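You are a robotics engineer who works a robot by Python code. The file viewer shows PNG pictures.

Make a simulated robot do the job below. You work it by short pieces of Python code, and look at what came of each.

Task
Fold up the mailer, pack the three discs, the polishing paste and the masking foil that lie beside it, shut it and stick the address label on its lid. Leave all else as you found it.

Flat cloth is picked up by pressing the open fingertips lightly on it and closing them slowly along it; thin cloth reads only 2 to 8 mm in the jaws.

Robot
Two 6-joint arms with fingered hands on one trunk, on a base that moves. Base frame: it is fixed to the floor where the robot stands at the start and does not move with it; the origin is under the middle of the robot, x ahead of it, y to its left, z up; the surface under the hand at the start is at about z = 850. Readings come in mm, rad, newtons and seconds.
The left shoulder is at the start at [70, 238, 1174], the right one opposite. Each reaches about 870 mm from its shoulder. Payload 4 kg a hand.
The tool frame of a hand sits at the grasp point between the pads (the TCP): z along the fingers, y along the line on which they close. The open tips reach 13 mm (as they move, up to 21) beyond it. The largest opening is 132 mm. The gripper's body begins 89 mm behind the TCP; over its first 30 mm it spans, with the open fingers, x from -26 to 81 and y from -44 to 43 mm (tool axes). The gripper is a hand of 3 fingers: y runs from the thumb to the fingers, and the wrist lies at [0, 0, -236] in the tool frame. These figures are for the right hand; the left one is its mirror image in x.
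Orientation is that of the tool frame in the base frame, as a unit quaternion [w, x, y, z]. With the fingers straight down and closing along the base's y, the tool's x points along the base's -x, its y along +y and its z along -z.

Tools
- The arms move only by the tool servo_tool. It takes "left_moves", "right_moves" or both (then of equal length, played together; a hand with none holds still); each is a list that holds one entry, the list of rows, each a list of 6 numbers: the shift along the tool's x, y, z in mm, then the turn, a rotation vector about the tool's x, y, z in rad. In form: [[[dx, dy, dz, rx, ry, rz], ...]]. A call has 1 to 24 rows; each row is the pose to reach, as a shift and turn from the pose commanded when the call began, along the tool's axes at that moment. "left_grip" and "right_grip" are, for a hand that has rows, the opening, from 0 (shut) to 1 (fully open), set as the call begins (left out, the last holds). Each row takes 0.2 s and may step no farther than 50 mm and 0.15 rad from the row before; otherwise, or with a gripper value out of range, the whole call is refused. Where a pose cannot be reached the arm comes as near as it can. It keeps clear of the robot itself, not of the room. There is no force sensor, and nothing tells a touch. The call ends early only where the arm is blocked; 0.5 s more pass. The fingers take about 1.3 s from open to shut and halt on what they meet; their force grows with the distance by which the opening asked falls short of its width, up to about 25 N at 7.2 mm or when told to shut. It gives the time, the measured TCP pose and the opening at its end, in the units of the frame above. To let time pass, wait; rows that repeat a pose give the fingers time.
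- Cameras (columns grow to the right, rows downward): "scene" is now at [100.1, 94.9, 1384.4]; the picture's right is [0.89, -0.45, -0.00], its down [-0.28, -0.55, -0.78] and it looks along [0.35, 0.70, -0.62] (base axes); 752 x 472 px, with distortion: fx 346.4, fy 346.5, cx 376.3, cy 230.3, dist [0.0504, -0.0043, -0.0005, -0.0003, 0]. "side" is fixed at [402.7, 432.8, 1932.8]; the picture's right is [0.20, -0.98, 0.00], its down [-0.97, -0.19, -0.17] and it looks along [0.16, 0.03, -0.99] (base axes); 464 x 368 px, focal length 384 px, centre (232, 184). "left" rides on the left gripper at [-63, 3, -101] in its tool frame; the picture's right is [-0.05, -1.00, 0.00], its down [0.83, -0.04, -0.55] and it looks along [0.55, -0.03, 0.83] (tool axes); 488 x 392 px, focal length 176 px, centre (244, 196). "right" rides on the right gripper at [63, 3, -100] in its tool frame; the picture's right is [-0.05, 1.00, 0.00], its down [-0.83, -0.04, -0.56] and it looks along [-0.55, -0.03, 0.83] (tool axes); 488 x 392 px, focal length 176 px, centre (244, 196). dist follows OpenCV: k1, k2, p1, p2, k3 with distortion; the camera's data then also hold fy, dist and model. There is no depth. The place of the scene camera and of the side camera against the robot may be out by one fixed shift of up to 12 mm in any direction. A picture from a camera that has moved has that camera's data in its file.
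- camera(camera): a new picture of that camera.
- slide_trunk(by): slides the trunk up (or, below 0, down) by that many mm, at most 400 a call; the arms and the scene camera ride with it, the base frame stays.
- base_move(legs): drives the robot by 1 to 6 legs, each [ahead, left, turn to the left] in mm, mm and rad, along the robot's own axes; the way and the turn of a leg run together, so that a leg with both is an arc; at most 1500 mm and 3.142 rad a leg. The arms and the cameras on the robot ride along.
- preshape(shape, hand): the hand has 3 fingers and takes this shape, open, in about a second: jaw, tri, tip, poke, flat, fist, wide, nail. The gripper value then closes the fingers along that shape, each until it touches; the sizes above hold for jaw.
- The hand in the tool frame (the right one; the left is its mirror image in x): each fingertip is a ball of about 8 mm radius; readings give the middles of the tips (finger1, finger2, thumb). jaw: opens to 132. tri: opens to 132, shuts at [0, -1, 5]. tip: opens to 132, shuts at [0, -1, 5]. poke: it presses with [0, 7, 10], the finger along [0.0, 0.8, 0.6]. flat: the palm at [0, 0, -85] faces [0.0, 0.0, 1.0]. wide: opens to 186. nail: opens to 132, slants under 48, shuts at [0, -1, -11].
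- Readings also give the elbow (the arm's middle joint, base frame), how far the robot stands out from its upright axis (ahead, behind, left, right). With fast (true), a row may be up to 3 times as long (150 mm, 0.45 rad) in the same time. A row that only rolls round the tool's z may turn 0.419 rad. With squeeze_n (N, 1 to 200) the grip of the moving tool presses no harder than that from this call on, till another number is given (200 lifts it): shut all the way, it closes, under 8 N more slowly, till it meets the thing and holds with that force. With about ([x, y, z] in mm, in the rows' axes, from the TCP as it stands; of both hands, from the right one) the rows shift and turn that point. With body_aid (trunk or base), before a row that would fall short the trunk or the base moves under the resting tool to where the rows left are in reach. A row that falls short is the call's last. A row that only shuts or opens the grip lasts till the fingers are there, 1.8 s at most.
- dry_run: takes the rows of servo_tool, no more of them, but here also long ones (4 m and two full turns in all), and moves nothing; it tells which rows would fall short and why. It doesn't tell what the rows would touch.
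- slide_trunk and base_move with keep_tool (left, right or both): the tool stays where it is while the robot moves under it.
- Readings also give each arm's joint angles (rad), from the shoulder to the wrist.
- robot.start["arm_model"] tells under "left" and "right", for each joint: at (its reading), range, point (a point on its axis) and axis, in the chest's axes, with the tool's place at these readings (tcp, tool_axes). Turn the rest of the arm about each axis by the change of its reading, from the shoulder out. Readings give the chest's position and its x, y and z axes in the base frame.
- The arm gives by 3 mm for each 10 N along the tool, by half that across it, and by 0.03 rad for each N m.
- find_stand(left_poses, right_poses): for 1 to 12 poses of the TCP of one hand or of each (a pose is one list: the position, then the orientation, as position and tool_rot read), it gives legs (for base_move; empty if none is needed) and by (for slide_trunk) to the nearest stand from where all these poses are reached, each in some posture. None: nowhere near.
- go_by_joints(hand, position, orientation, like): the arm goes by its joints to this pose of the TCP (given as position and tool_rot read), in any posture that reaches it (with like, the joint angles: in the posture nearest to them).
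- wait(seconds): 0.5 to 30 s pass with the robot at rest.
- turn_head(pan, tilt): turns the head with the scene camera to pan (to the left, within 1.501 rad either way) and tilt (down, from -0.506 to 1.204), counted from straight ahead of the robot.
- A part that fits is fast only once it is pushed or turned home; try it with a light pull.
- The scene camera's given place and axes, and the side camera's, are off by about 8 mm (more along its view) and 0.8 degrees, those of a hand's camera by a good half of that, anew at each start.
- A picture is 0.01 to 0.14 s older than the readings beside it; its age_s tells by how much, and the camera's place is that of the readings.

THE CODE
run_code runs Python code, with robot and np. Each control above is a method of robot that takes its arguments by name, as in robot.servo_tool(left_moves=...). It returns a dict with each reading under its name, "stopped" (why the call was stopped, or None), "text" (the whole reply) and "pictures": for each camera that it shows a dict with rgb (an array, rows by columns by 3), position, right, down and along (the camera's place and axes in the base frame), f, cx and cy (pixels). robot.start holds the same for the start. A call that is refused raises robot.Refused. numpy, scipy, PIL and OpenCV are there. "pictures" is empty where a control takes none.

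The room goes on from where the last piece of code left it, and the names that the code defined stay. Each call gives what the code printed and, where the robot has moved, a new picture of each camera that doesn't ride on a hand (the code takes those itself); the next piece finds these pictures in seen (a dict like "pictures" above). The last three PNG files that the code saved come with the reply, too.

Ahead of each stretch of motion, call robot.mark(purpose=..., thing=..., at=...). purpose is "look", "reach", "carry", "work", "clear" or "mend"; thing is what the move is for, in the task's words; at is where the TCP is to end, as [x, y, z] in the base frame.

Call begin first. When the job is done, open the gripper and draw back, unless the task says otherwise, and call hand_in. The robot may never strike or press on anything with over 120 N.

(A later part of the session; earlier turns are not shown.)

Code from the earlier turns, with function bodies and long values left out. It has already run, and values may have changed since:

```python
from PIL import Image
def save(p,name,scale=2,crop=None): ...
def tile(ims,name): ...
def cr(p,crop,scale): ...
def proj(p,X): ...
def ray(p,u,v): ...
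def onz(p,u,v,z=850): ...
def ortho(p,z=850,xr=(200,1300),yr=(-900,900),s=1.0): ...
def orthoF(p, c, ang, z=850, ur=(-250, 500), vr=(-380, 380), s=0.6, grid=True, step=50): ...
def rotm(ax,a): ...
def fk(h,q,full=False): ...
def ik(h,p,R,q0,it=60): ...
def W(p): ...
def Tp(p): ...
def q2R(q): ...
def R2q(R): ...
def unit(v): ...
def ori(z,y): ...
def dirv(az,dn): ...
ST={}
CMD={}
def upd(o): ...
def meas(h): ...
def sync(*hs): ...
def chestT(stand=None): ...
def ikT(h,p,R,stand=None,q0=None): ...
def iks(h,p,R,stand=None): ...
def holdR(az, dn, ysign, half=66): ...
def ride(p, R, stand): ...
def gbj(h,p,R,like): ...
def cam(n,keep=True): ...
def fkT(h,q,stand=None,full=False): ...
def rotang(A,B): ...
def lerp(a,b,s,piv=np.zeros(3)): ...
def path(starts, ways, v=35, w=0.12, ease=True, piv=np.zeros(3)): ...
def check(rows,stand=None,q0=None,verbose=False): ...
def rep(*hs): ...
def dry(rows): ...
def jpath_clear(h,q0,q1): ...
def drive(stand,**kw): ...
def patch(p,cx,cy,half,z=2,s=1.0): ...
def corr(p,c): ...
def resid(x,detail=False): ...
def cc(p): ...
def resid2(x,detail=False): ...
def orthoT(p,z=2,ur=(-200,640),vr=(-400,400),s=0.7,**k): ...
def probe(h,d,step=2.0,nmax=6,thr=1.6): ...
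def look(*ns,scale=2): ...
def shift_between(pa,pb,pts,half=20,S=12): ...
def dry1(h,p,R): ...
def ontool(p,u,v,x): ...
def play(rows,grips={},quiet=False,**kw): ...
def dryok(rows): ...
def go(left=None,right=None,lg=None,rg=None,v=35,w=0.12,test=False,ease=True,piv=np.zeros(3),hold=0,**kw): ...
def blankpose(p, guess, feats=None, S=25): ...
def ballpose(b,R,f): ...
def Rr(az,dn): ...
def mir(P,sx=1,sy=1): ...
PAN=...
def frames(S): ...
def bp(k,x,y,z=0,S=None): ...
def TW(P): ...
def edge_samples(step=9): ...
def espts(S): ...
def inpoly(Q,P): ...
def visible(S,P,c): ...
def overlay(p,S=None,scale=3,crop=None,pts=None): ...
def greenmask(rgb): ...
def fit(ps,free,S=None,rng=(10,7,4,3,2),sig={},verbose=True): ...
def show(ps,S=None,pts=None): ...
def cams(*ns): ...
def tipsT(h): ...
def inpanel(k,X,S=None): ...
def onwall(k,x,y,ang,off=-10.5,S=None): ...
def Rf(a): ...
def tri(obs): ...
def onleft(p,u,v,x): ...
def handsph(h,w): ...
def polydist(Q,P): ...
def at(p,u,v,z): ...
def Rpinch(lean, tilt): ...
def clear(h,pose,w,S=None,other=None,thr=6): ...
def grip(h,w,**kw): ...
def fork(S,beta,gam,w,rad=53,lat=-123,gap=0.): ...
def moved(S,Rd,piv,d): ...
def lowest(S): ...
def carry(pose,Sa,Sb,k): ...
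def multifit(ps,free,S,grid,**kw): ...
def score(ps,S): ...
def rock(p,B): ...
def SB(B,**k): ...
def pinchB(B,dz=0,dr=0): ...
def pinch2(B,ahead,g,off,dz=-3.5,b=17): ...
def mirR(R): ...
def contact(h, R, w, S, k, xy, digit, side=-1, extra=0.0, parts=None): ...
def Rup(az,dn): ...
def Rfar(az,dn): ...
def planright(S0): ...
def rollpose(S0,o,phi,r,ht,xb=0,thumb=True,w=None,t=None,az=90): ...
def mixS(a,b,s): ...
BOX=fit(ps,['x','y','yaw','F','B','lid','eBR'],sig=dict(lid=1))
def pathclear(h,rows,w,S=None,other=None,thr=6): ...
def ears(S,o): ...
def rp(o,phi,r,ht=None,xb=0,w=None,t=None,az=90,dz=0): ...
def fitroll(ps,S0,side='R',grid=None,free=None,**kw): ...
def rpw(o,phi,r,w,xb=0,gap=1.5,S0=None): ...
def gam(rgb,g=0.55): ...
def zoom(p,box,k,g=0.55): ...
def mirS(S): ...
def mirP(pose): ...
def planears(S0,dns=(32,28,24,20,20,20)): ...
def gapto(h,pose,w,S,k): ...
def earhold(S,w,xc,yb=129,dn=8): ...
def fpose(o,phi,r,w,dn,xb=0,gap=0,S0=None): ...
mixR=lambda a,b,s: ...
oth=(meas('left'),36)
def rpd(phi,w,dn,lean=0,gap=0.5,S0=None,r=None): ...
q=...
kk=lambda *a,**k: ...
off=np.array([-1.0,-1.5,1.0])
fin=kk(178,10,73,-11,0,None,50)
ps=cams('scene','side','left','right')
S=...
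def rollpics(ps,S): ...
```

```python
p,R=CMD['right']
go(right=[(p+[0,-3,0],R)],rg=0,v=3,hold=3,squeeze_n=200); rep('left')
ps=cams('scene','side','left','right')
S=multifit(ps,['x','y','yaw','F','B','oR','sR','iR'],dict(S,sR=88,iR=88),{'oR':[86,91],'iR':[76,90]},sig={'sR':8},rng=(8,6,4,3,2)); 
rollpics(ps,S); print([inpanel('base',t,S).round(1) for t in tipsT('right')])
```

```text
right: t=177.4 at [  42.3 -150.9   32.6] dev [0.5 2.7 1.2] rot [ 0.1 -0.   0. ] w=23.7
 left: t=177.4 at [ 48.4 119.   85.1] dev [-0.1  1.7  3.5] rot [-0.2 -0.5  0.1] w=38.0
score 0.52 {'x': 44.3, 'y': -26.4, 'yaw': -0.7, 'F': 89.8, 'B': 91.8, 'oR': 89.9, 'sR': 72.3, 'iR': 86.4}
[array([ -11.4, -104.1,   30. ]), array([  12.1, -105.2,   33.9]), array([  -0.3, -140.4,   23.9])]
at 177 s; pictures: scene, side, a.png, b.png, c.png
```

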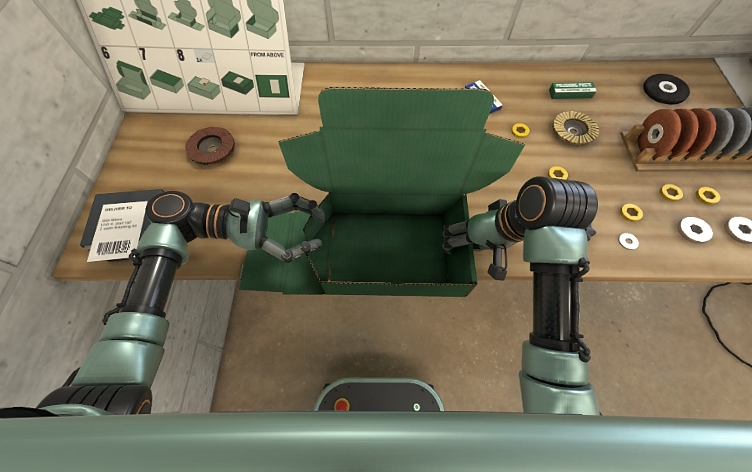

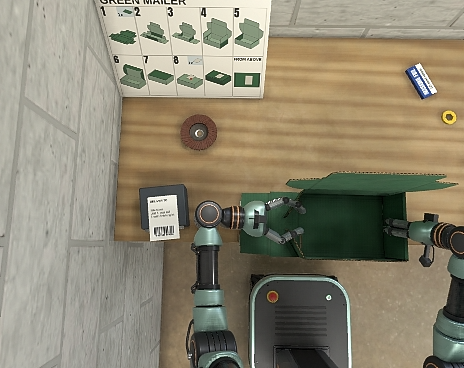

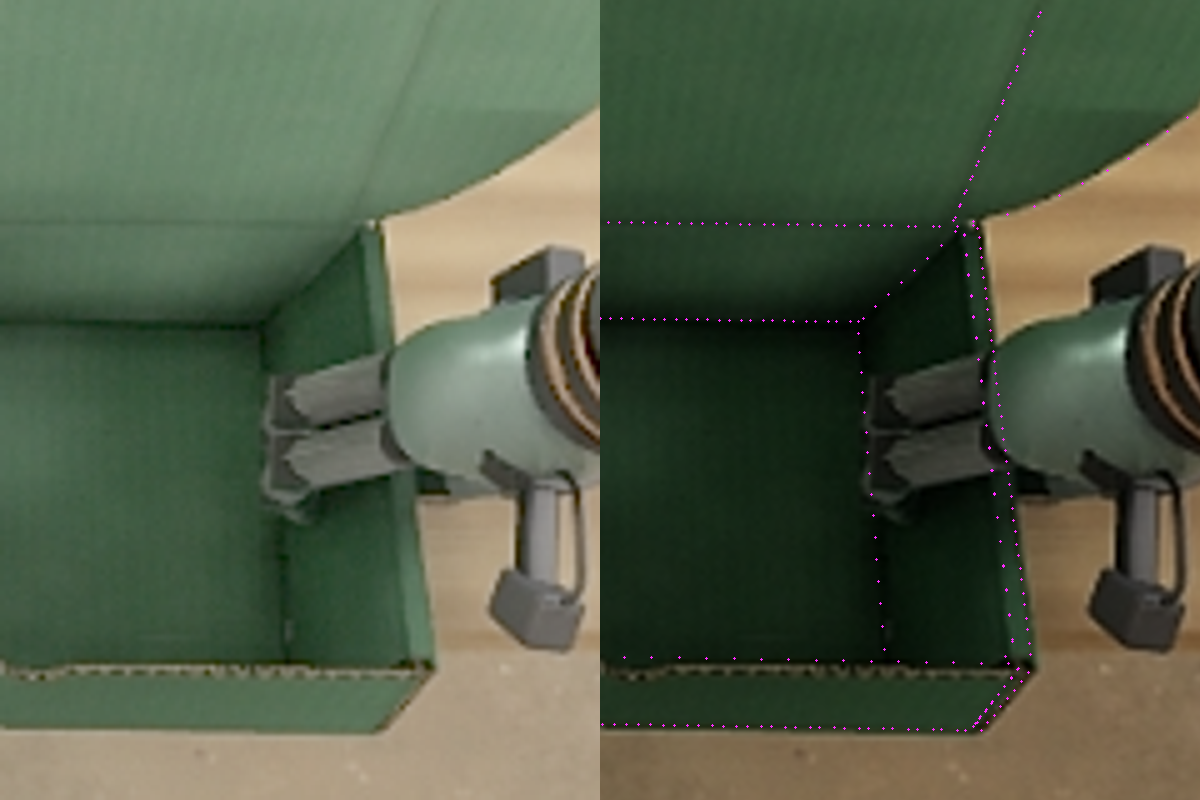

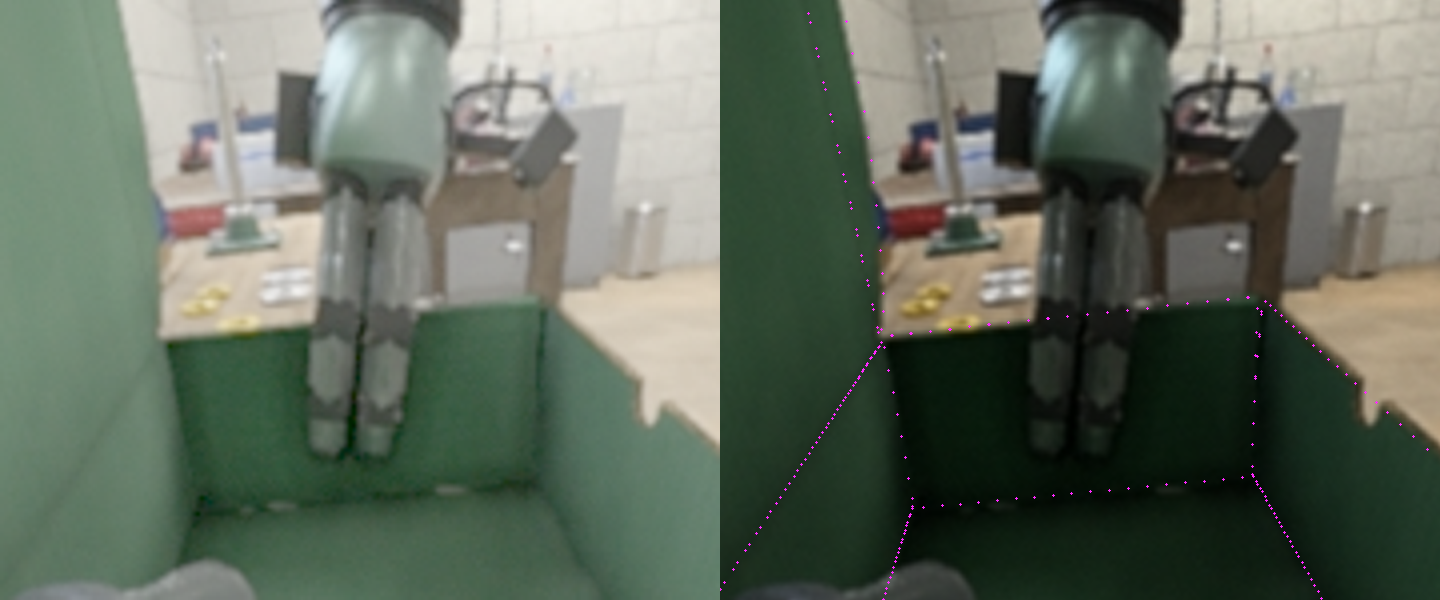

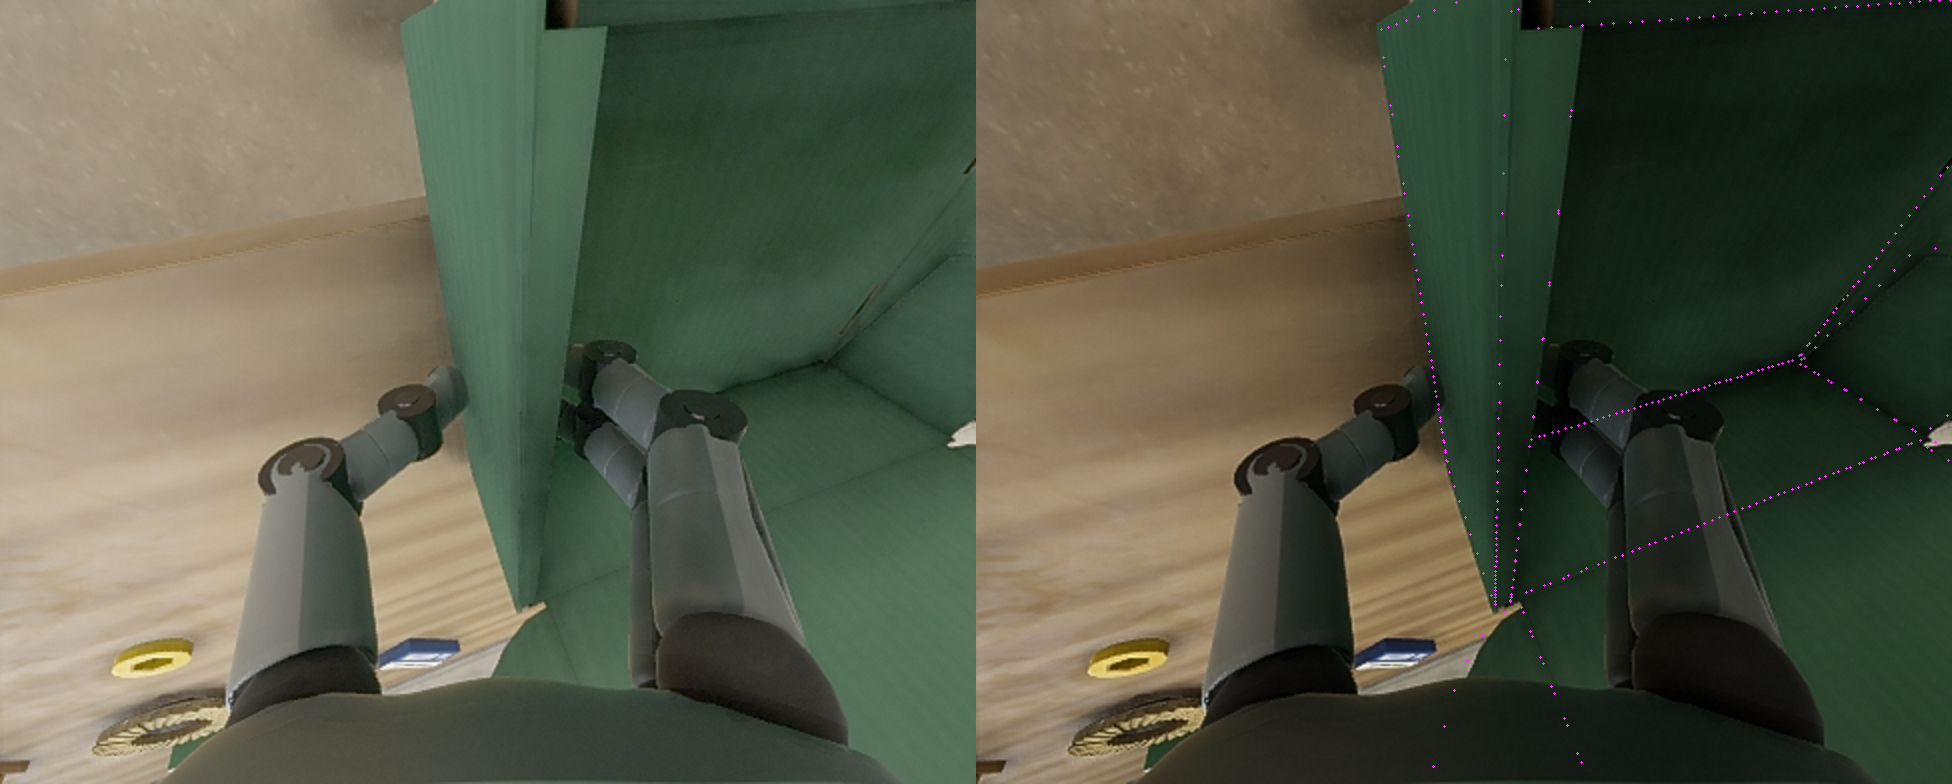

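```python
BOX.update(x=44.3,y=-26.4,yaw=-0.7,F=89.5,B=91.5,oR=90,sR=81,iR=81)
q=np.array(ST['right_joint angles']); print(q)
for a in [(161,30,76,-8),(161,31,76,-8),(161,32,76,-6),(161,32,78,-6)]:
    (p,R),w,S_,ht,r=rpd(*a); q,e=ikT('right',p,R,None,q)
    print(a[:4],p.round(1),'ht',round(ht),'r',round(r),q.round(2),round(e,1),[c for c in clear('right',(p,R),w,S_,oth,6) if c[0][0]!='e'])
print(CMD['right'][0])
Image.fromarray(np.vstack([zoom(ps[2],(195,125,310,160),10,0.4),zoom(ps[2],(195,85,310,120),10,0.5)])).save('a.png')
```

```text
[-0.106 -0.101  0.     2.075  0.201 -1.768 -1.491]
(161, 30, 76, -8) [  42.3 -147.6   24.1] ht 13 r 62 [-0.07 -0.18  0.    2.02  0.07 -1.81 -1.55] 0.0 [('oR', 'thtip', 0.1), ('iR', 'f1tip', -0.4), ('table', 'thtip', 5.4)]
(161, 31, 76, -8) [  42.3 -147.2   21.1] ht 10 r 65 [-0.07 -0.18  0.    2.01  0.07 -1.8  -1.55] 0.0 [('base', 'thtip', 3.9), ('oR', 'thtip', 0.1), ('iR', 'f1tip', -0.4), ('table', 'thtip', 2.3)]
(161, 32, 76, -6) [  42.4 -146.7   18.2] ht 7 r 68 [-0.05 -0.17  0.    1.98  0.07 -1.83 -1.54] 0.3 [('base', 'thtip', 2.0), ('oR', 'thtip', 0.1), ('iR', 'f1tip', -0.4), ('table', 'thtip', -0.8)]
(161, 32, 78, -6) [  42.4 -146.3   18. ] ht 7 r 69 [-0.05 -0.21  0.    1.98  0.   -1.83 -1.57] 0.0 [('base', 'thtip', 2.3), ('oR', 'thtip', 0.1), ('iR', 'f1tip', -0.4), ('table', 'thtip', -0.2)]
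[  41.78181462 -153.60538733   31.40428256]
at 177 s; pictures: a.png
```

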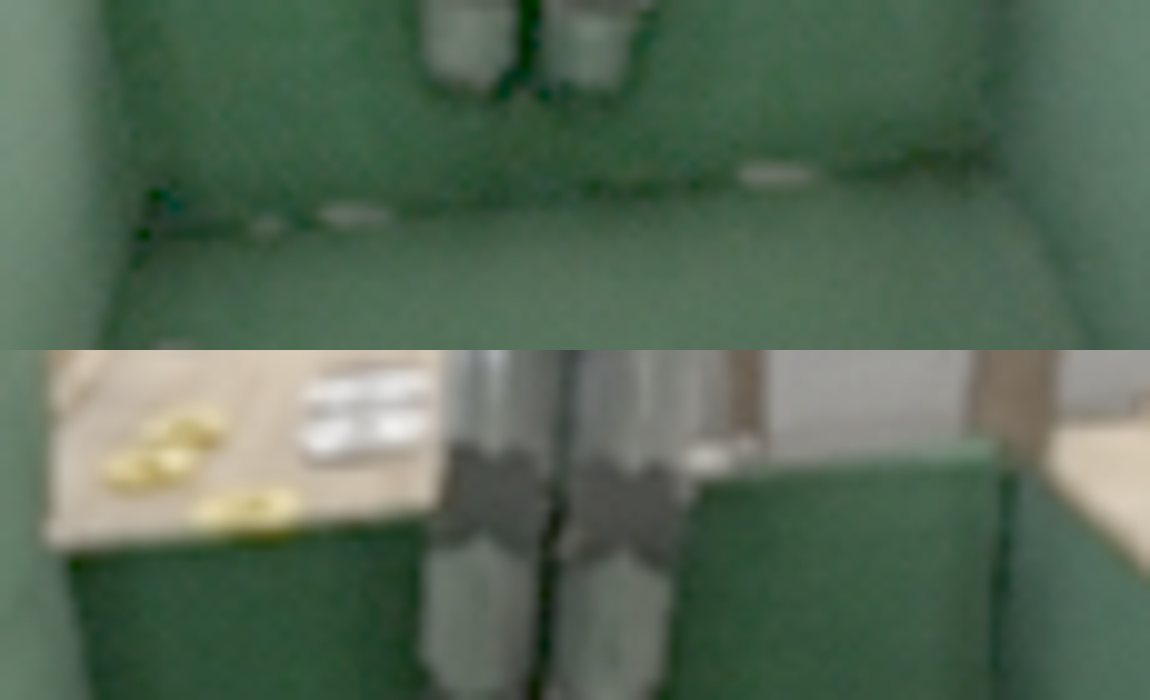

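```python
off=np.array([-1.5,-1.5,-0.5])
lo=kk(161,31.5,74,-8,0,None,66); print(lo[0])
robot.mark(purpose='work',thing='mailer: right inner panel pressed home',at=W(lo[0]).tolist())
go(right=[lo],rg=31,v=6,ease=False)
print([inpanel('base',t,BOX).round(1) for t in tipsT('right')])
go(right=[(lo[0]+[0,-6,0.5],lo[1])],rg=0,v=3,hold=2,ease=False); rep('left')
ps=cams('scene','side','left','right')
S=multifit(ps,['x','y','yaw','F','B','oR','sR','iR'],dict(S,sR=85,iR=85),{'oR':[86,91],'iR':[76,90]},sig={'sR':8},rng=(8,6,4,3,2)); 
rollpics(ps,S); print([inpanel('base',t,S).round(1) for t in tipsT('right')])
```

```text
[  40.77269896 -148.26156462   18.6374181 ]
 right: t=178.5 at [  41.8 -147.7   20. ] dev [1.  0.6 1.4] rot [-0.1 -0.4  0. ] w=31.6
[array([-12.6, -97.5,  18.1]), array([ 11.1, -99.1,  21.2]), array([ 1.000e-01, -1.416e+02,  9.400e+00])]
 right: t=179.6 at [  41.9 -152.1   19.3] dev [1.1 2.2 0.2] rot [ 0.1 -0.  -0. ] w=26.3
 left: t=179.6 at [ 49.1 119.4  83.2] dev [0.6 2.1 1.6] rot [-0.2 -0.5  0.1] w=37.9
score 0.503 {'x': 43.7, 'y': -28.4, 'yaw': -0.5, 'F': 89.9, 'B': 92.3, 'oR': 89.4, 'sR': 152.5, 'iR': 3.3}
[array([ -12.1, -103.6,   17.6]), array([  12.3, -104.8,   20.8]), array([  -0.8, -139.9,   11.5])]
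at 180 s; pictures: scene, side, a.png, b.png, c.png
```

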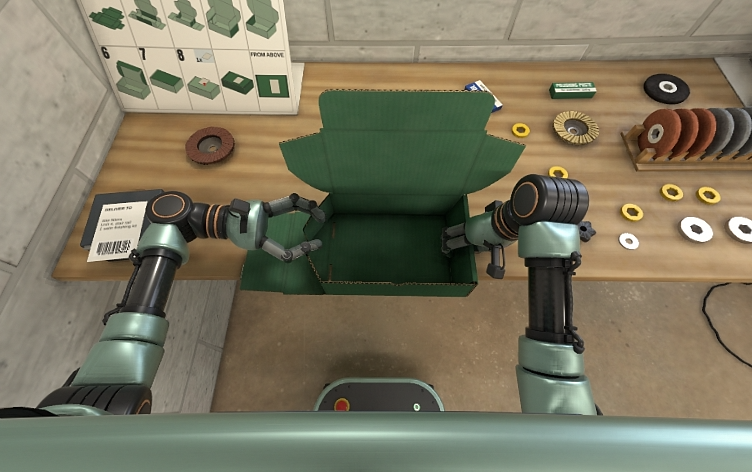

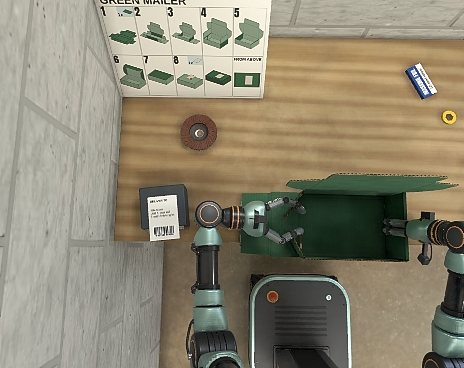

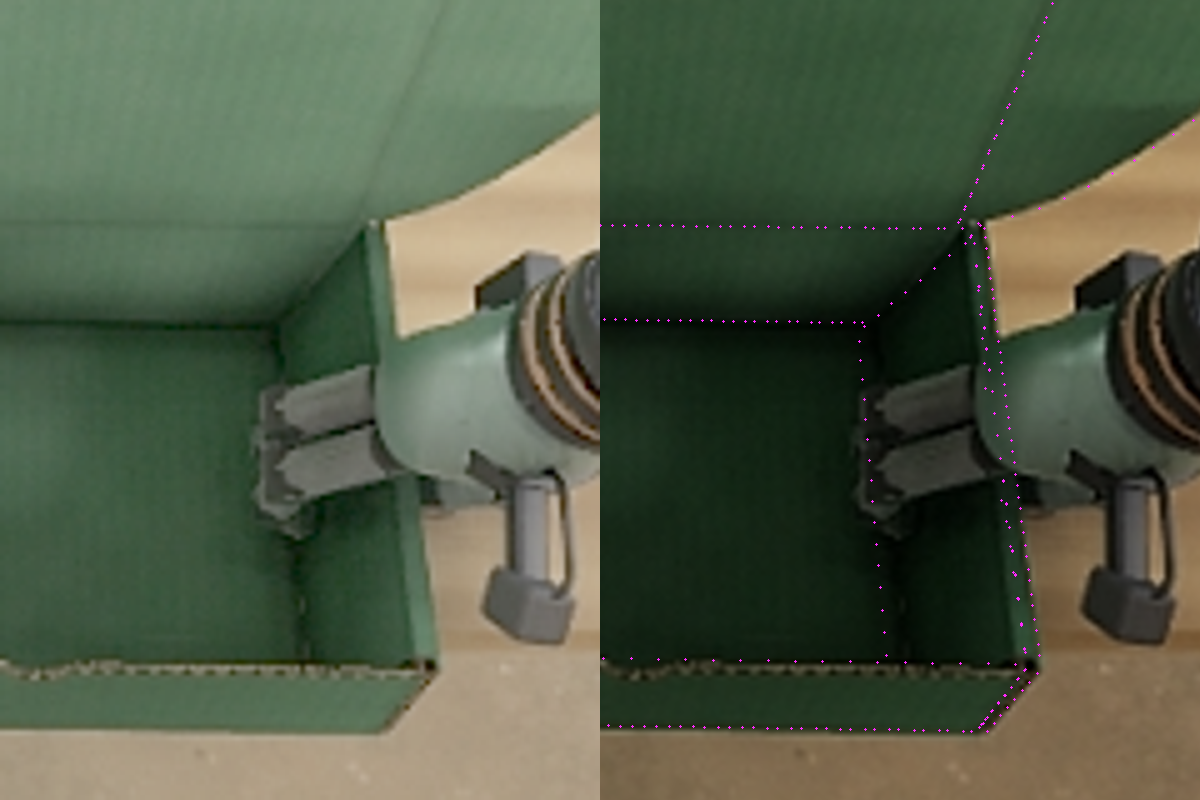

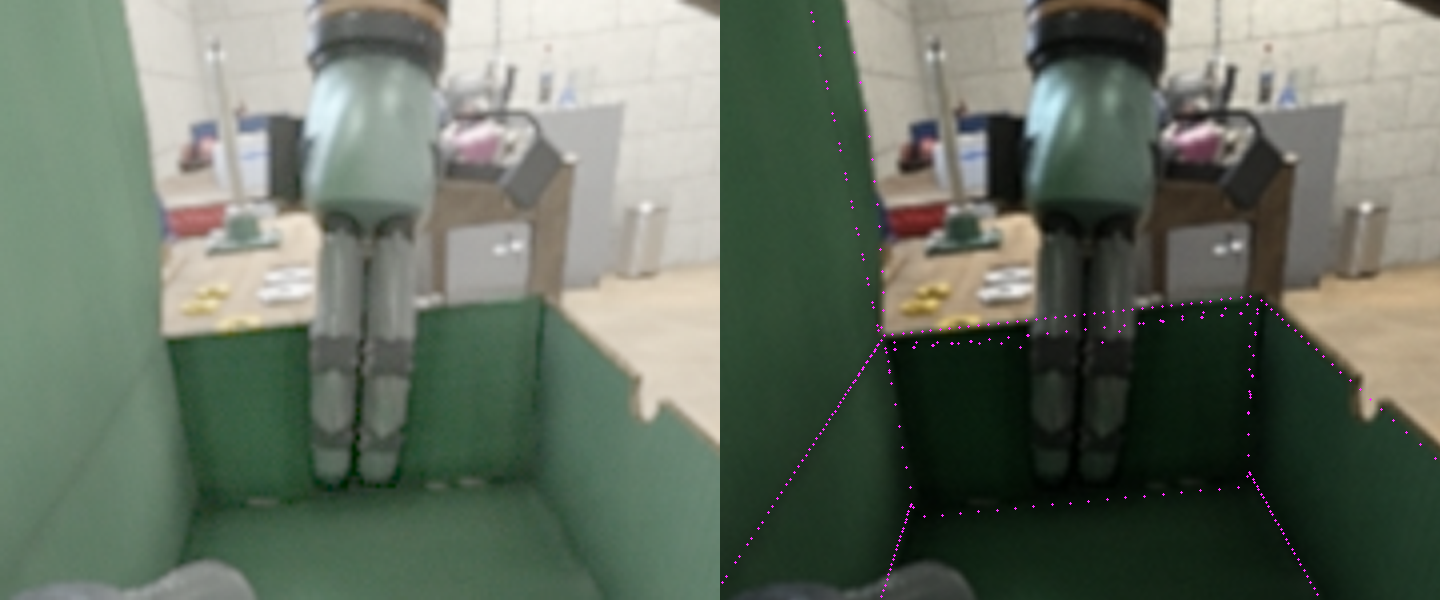

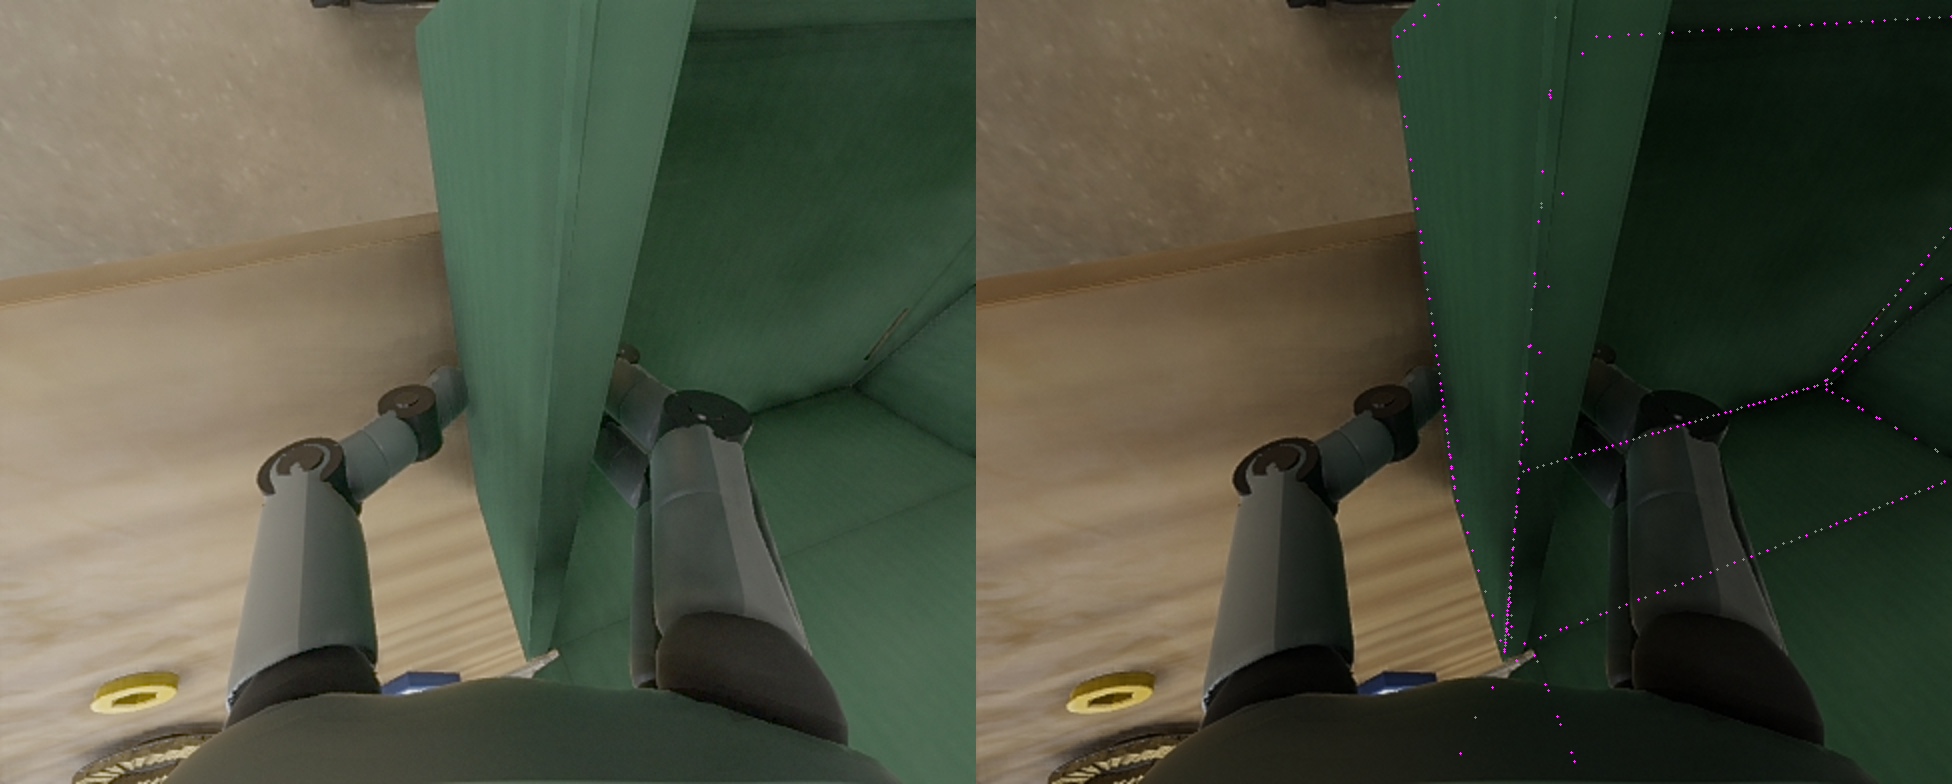

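```python
BOX.update(x=43.7,y=-28.4,yaw=-0.5)
p,R=CMD['right']; th=p+R@np.array([0,-21,4.]); Rr_=rotm([1,0,0],np.radians(8)); print(np.degrees(np.arcsin(-(Rr_@R)[2,2])))
tgt=(th+Rr_@(p-th)+[0,-3,0],Rr_@R); pl,Rl=CMD['left']
go(right=[tgt],left=[(pl+[0,-1,-4],Rl)],v=3,w=0.04,hold=2,ease=False)
ps=cams('scene','side','left','right')
S=fit(ps,['x','y','yaw','F','B'],dict(BOX,sR=84,iR=84),rng=(6,4,3,2)); rollpics(ps,S); print([inpanel('base',t,S).round(1) for t in tipsT('right')])
```

```text
64.80905943007325
 left: t=181.1 at [ 50.1 119.2  83.1] dev [1.5 2.9 5.5] rot [-0.3 -1.1  0.1] w=37.5
 right: t=181.1 at [  41.7 -155.8   22.1] dev [0.9 3.  0.4] rot [-0.2  0.1  0.2] w=24.9
{'x': 44.0, 'y': -28.2, 'yaw': -0.3, 'F': 90.6, 'B': 91.9} med 0.42
[array([ -12.9, -109.1,   22. ]), array([  10.6, -110. ,   25.3]), array([  -1. , -140. ,   13.8])]
at 181 s; pictures: scene, side, a.png, b.png, c.png
```

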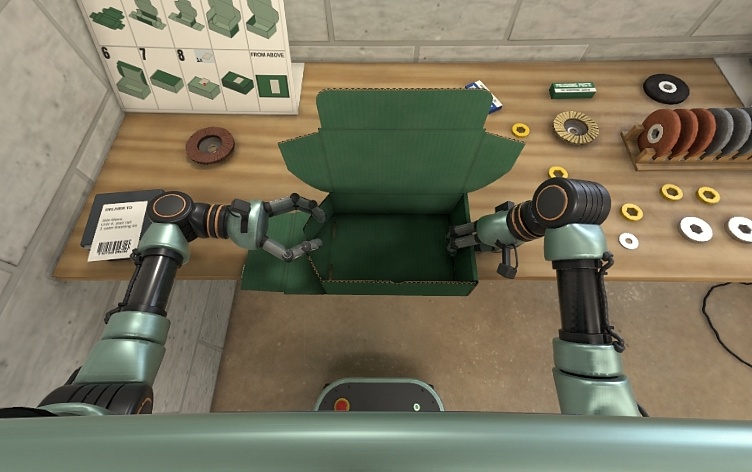

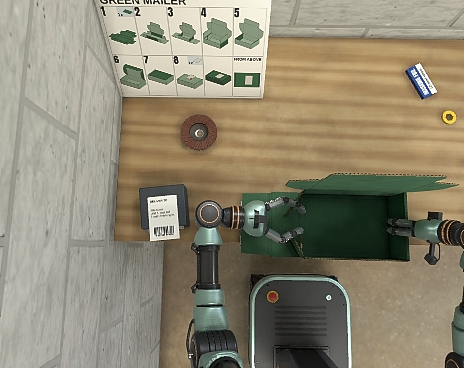

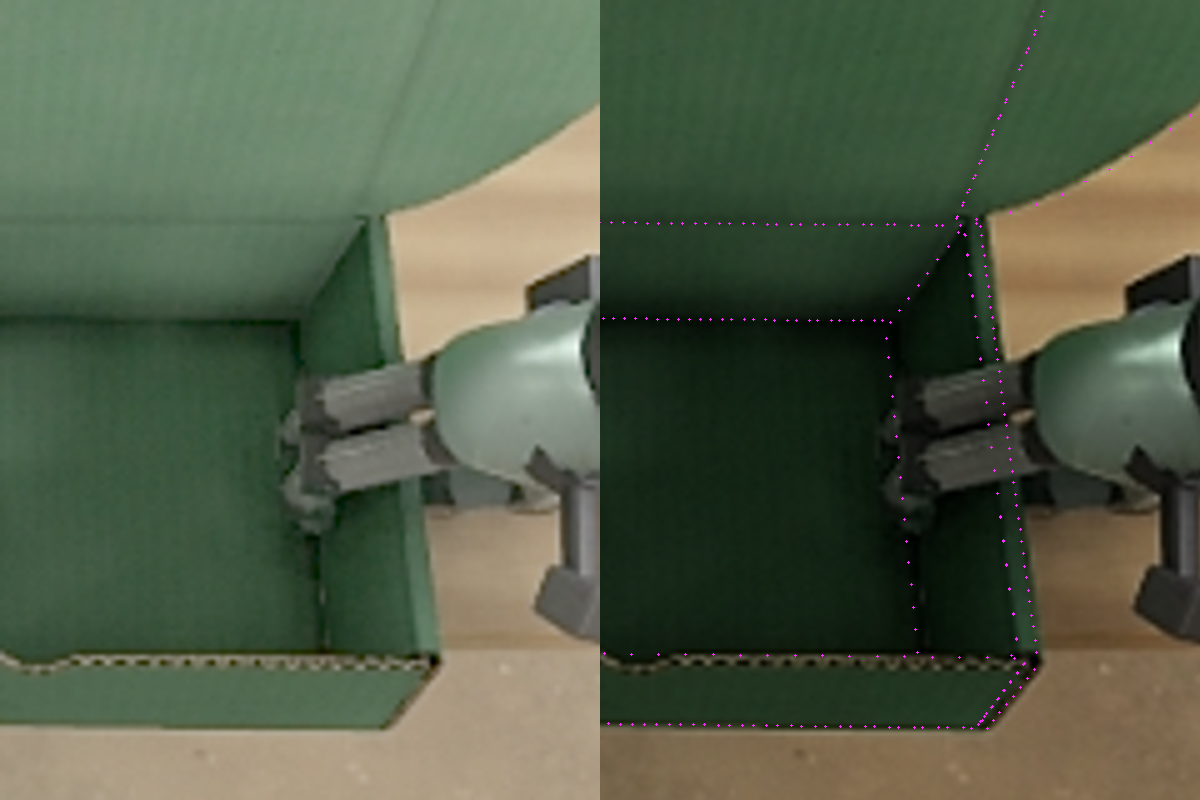

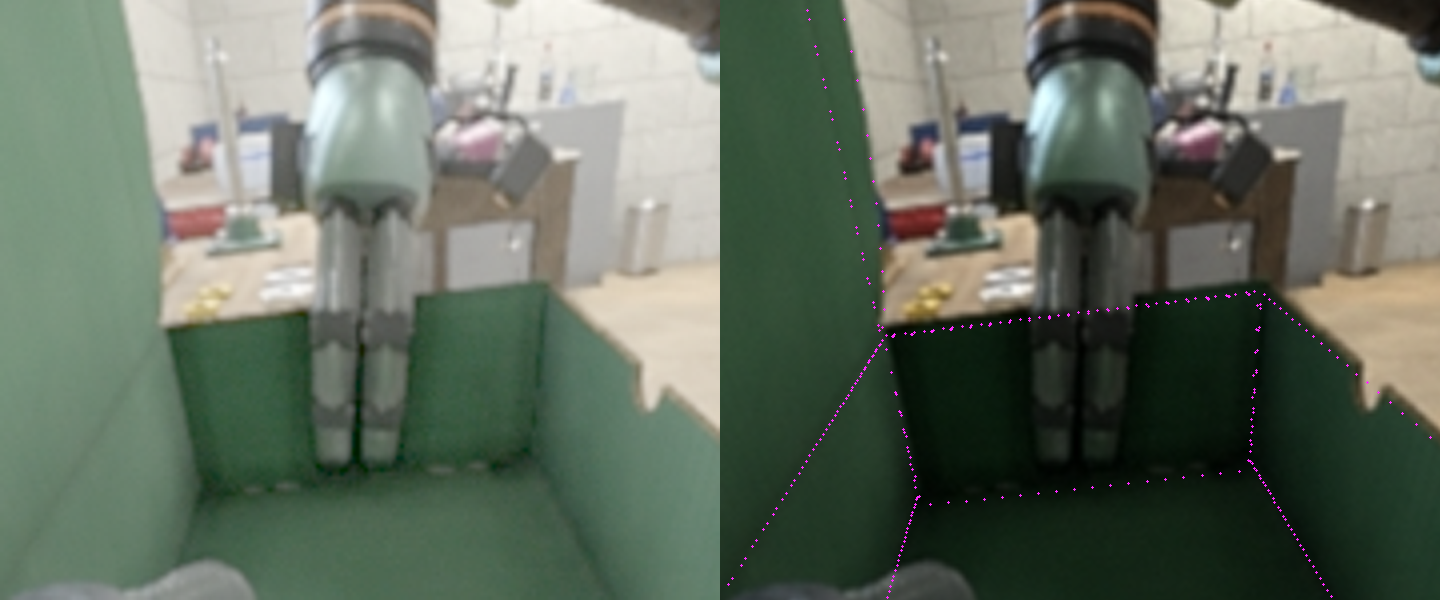

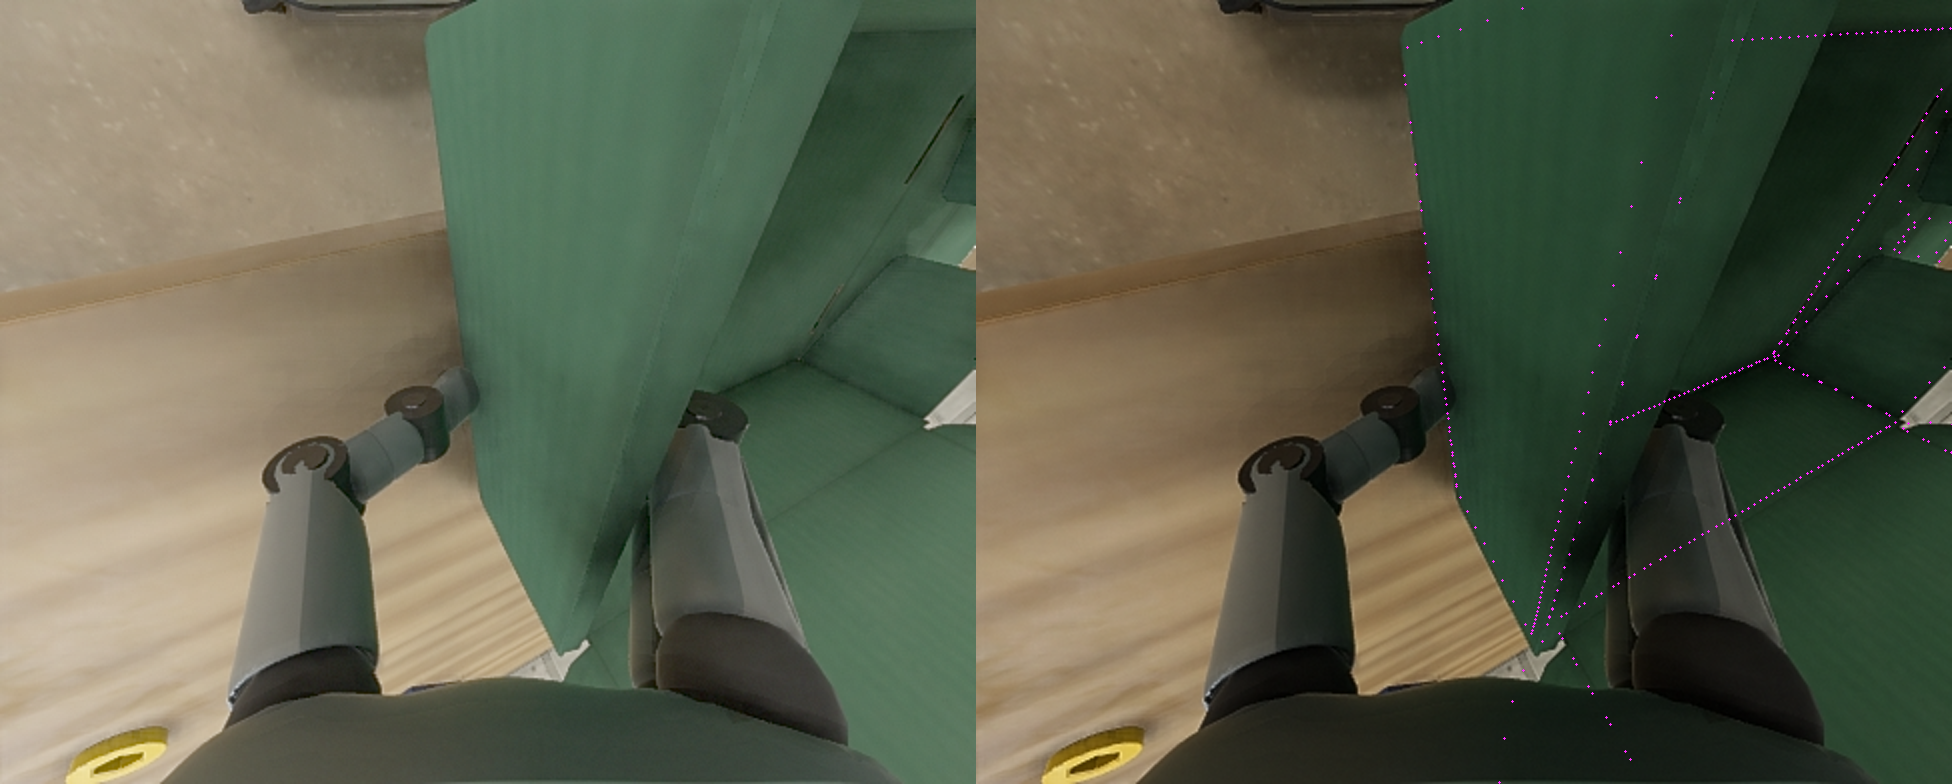

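```python
S=fit(ps,['x','y','yaw','F','B','roll','z'],dict(S,sR=80,iR=91),rng=(6,4,3,2),sig={'z':2,'roll':2})
print([inpanel('base',t,S).round(1) for t in tipsT('right')])
P,r,nm=handsph('right',22); pose=meas('right'); X=pose[0]+P@pose[1].T; t,R=frames(S)['sR']; d=polydist((X-t)@R,PAN['sR'][3])-r-1.2; print([(nm[i],d[i].round(1)) for i in np.argsort(d)[:4]])
print([inpanel('eBL',t,S).round(1) for t in tipsT('left')],[inpanel('eFL',t,S).round(1) for t in tipsT('left')])
BOX.update(x=44,y=-28.2,yaw=-0.4,F=90,B=91.8)
for a in [(171,20,76,-7,0,None,66),(171,21,75,-7,0,None,66)]:
    (p,R),w,S_,ht,r=rpd(*a); q,e=ikT('right',p,R,None,q)
    print(a[:4],p.round(1),'ht',round(ht),'r',round(r),q.round(2),round(e,1),[c for c in clear('right',(p,R),w,S_,oth,8) if c[0][0]!='e'])
```

```text
{'x': 43.8, 'y': -28.6, 'yaw': -0.4, 'F': 91.5, 'B': 92.1, 'roll': -0.4, 'z': 3.4} med 0.39
[array([ -12.5, -108.8,   19.6]), array([  10.9, -109.7,   22.9]), array([  -0.6, -139.7,   11.2])]
[('f12', np.float64(4.2)), ('f22', np.float64(5.7)), ('f22', np.float64(6.3)), ('f12', np.float64(6.4))]
[array([186.5, 186.1,  12.8]), array([163.7, 184.3,   8.2]), array([169.2, 234.5,  27.4])] [array([-187.3,  240.4,   34.5]), array([-164.8,  246.2,   33.1]), array([-166.9,  197.1,   10.9])]
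(171, 20, 76, -7) [  42.6 -153.8   16.4] ht 6 r 66 [-0.06 -0.13  0.    1.98  0.12 -1.8  -1.53] 0.0 [('base', 'thtip', 1.4), ('oR', 'thtip', -0.5), ('iR', 'f2tip', -0.3), ('table', 'thtip', -1.1)]
(171, 21, 75, -7) [  42.6 -153.5   16. ] ht 6 r 66 [-0.06 -0.11  0.    1.98  0.15 -1.8  -1.52] 0.1 [('base', 'thtip', 0.9), ('oR', 'thtip', -0.5), ('iR', 'f2tip', 0.5), ('table', 'thtip', -1.9)]
at 181 s; pictures: none, as the robot has not moved
```

```python
lo=kk(171,21,77,-7,0,None,62.5); print(lo[0])
go(right=[lo],rg=22,v=6,w=0.07,ease=False)
print([inpanel('base',t,BOX).round(1) for t in tipsT('right')])
p,R=lo; th=p+R@np.array([0,-17,4.]); Rr_=rotm([1,0,0],np.radians(6))
go(right=[(p+[0,-5,0],R),(th+Rr_@(p-th)+[0,-9,0.5],Rr_@R)],rg=0,v=2.5,w=0.035,hold=2,ease=False); rep('left')
ps=cams('scene','side','left','right')
S=fit(ps,['x','y','yaw','F','B','roll','z'],dict(BOX,sR=88,iR=90),rng=(6,4,3,2),sig={'z':2,'roll':2}); rollpics(ps,S); print([inpanel('base',t,S).round(1) for t in tipsT('right')])
```

```text
[  41.14003403 -154.67105417   19.89632795]
 right: t=182.2 at [  42.4 -153.2   21.3] dev [1.2 1.5 1.4] rot [0.1 0.  0. ] w=23.9
[array([ -12.2, -107.9,   18.2]), array([  12.1, -107.6,   21.4]), array([-1.00e-01, -1.42e+02,  1.28e+01])]
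 right: t=183.7 at [  42.8 -160.9   21.7] dev [ 1.7  3.7 -0.3] rot [-0.2 -0.  -0. ] w=15.1
 left: t=183.7 at [ 50.5 117.5  82.5] dev [1.9 1.2 4.9] rot [-0.3 -1.2  0. ] w=37.6
{'x': 44.1, 'y': -29.7, 'yaw': -0.3, 'F': 89.7, 'B': 92.2, 'roll': -0.7, 'z': 4.4} med 0.38
[array([ -12.5, -119.5,   15.5]), array([  12.1, -119.8,   17. ]), array([  -0.6, -139.4,   11.7])]
at 184 s; pictures: scene, side, a.png, b.png, c.png
```

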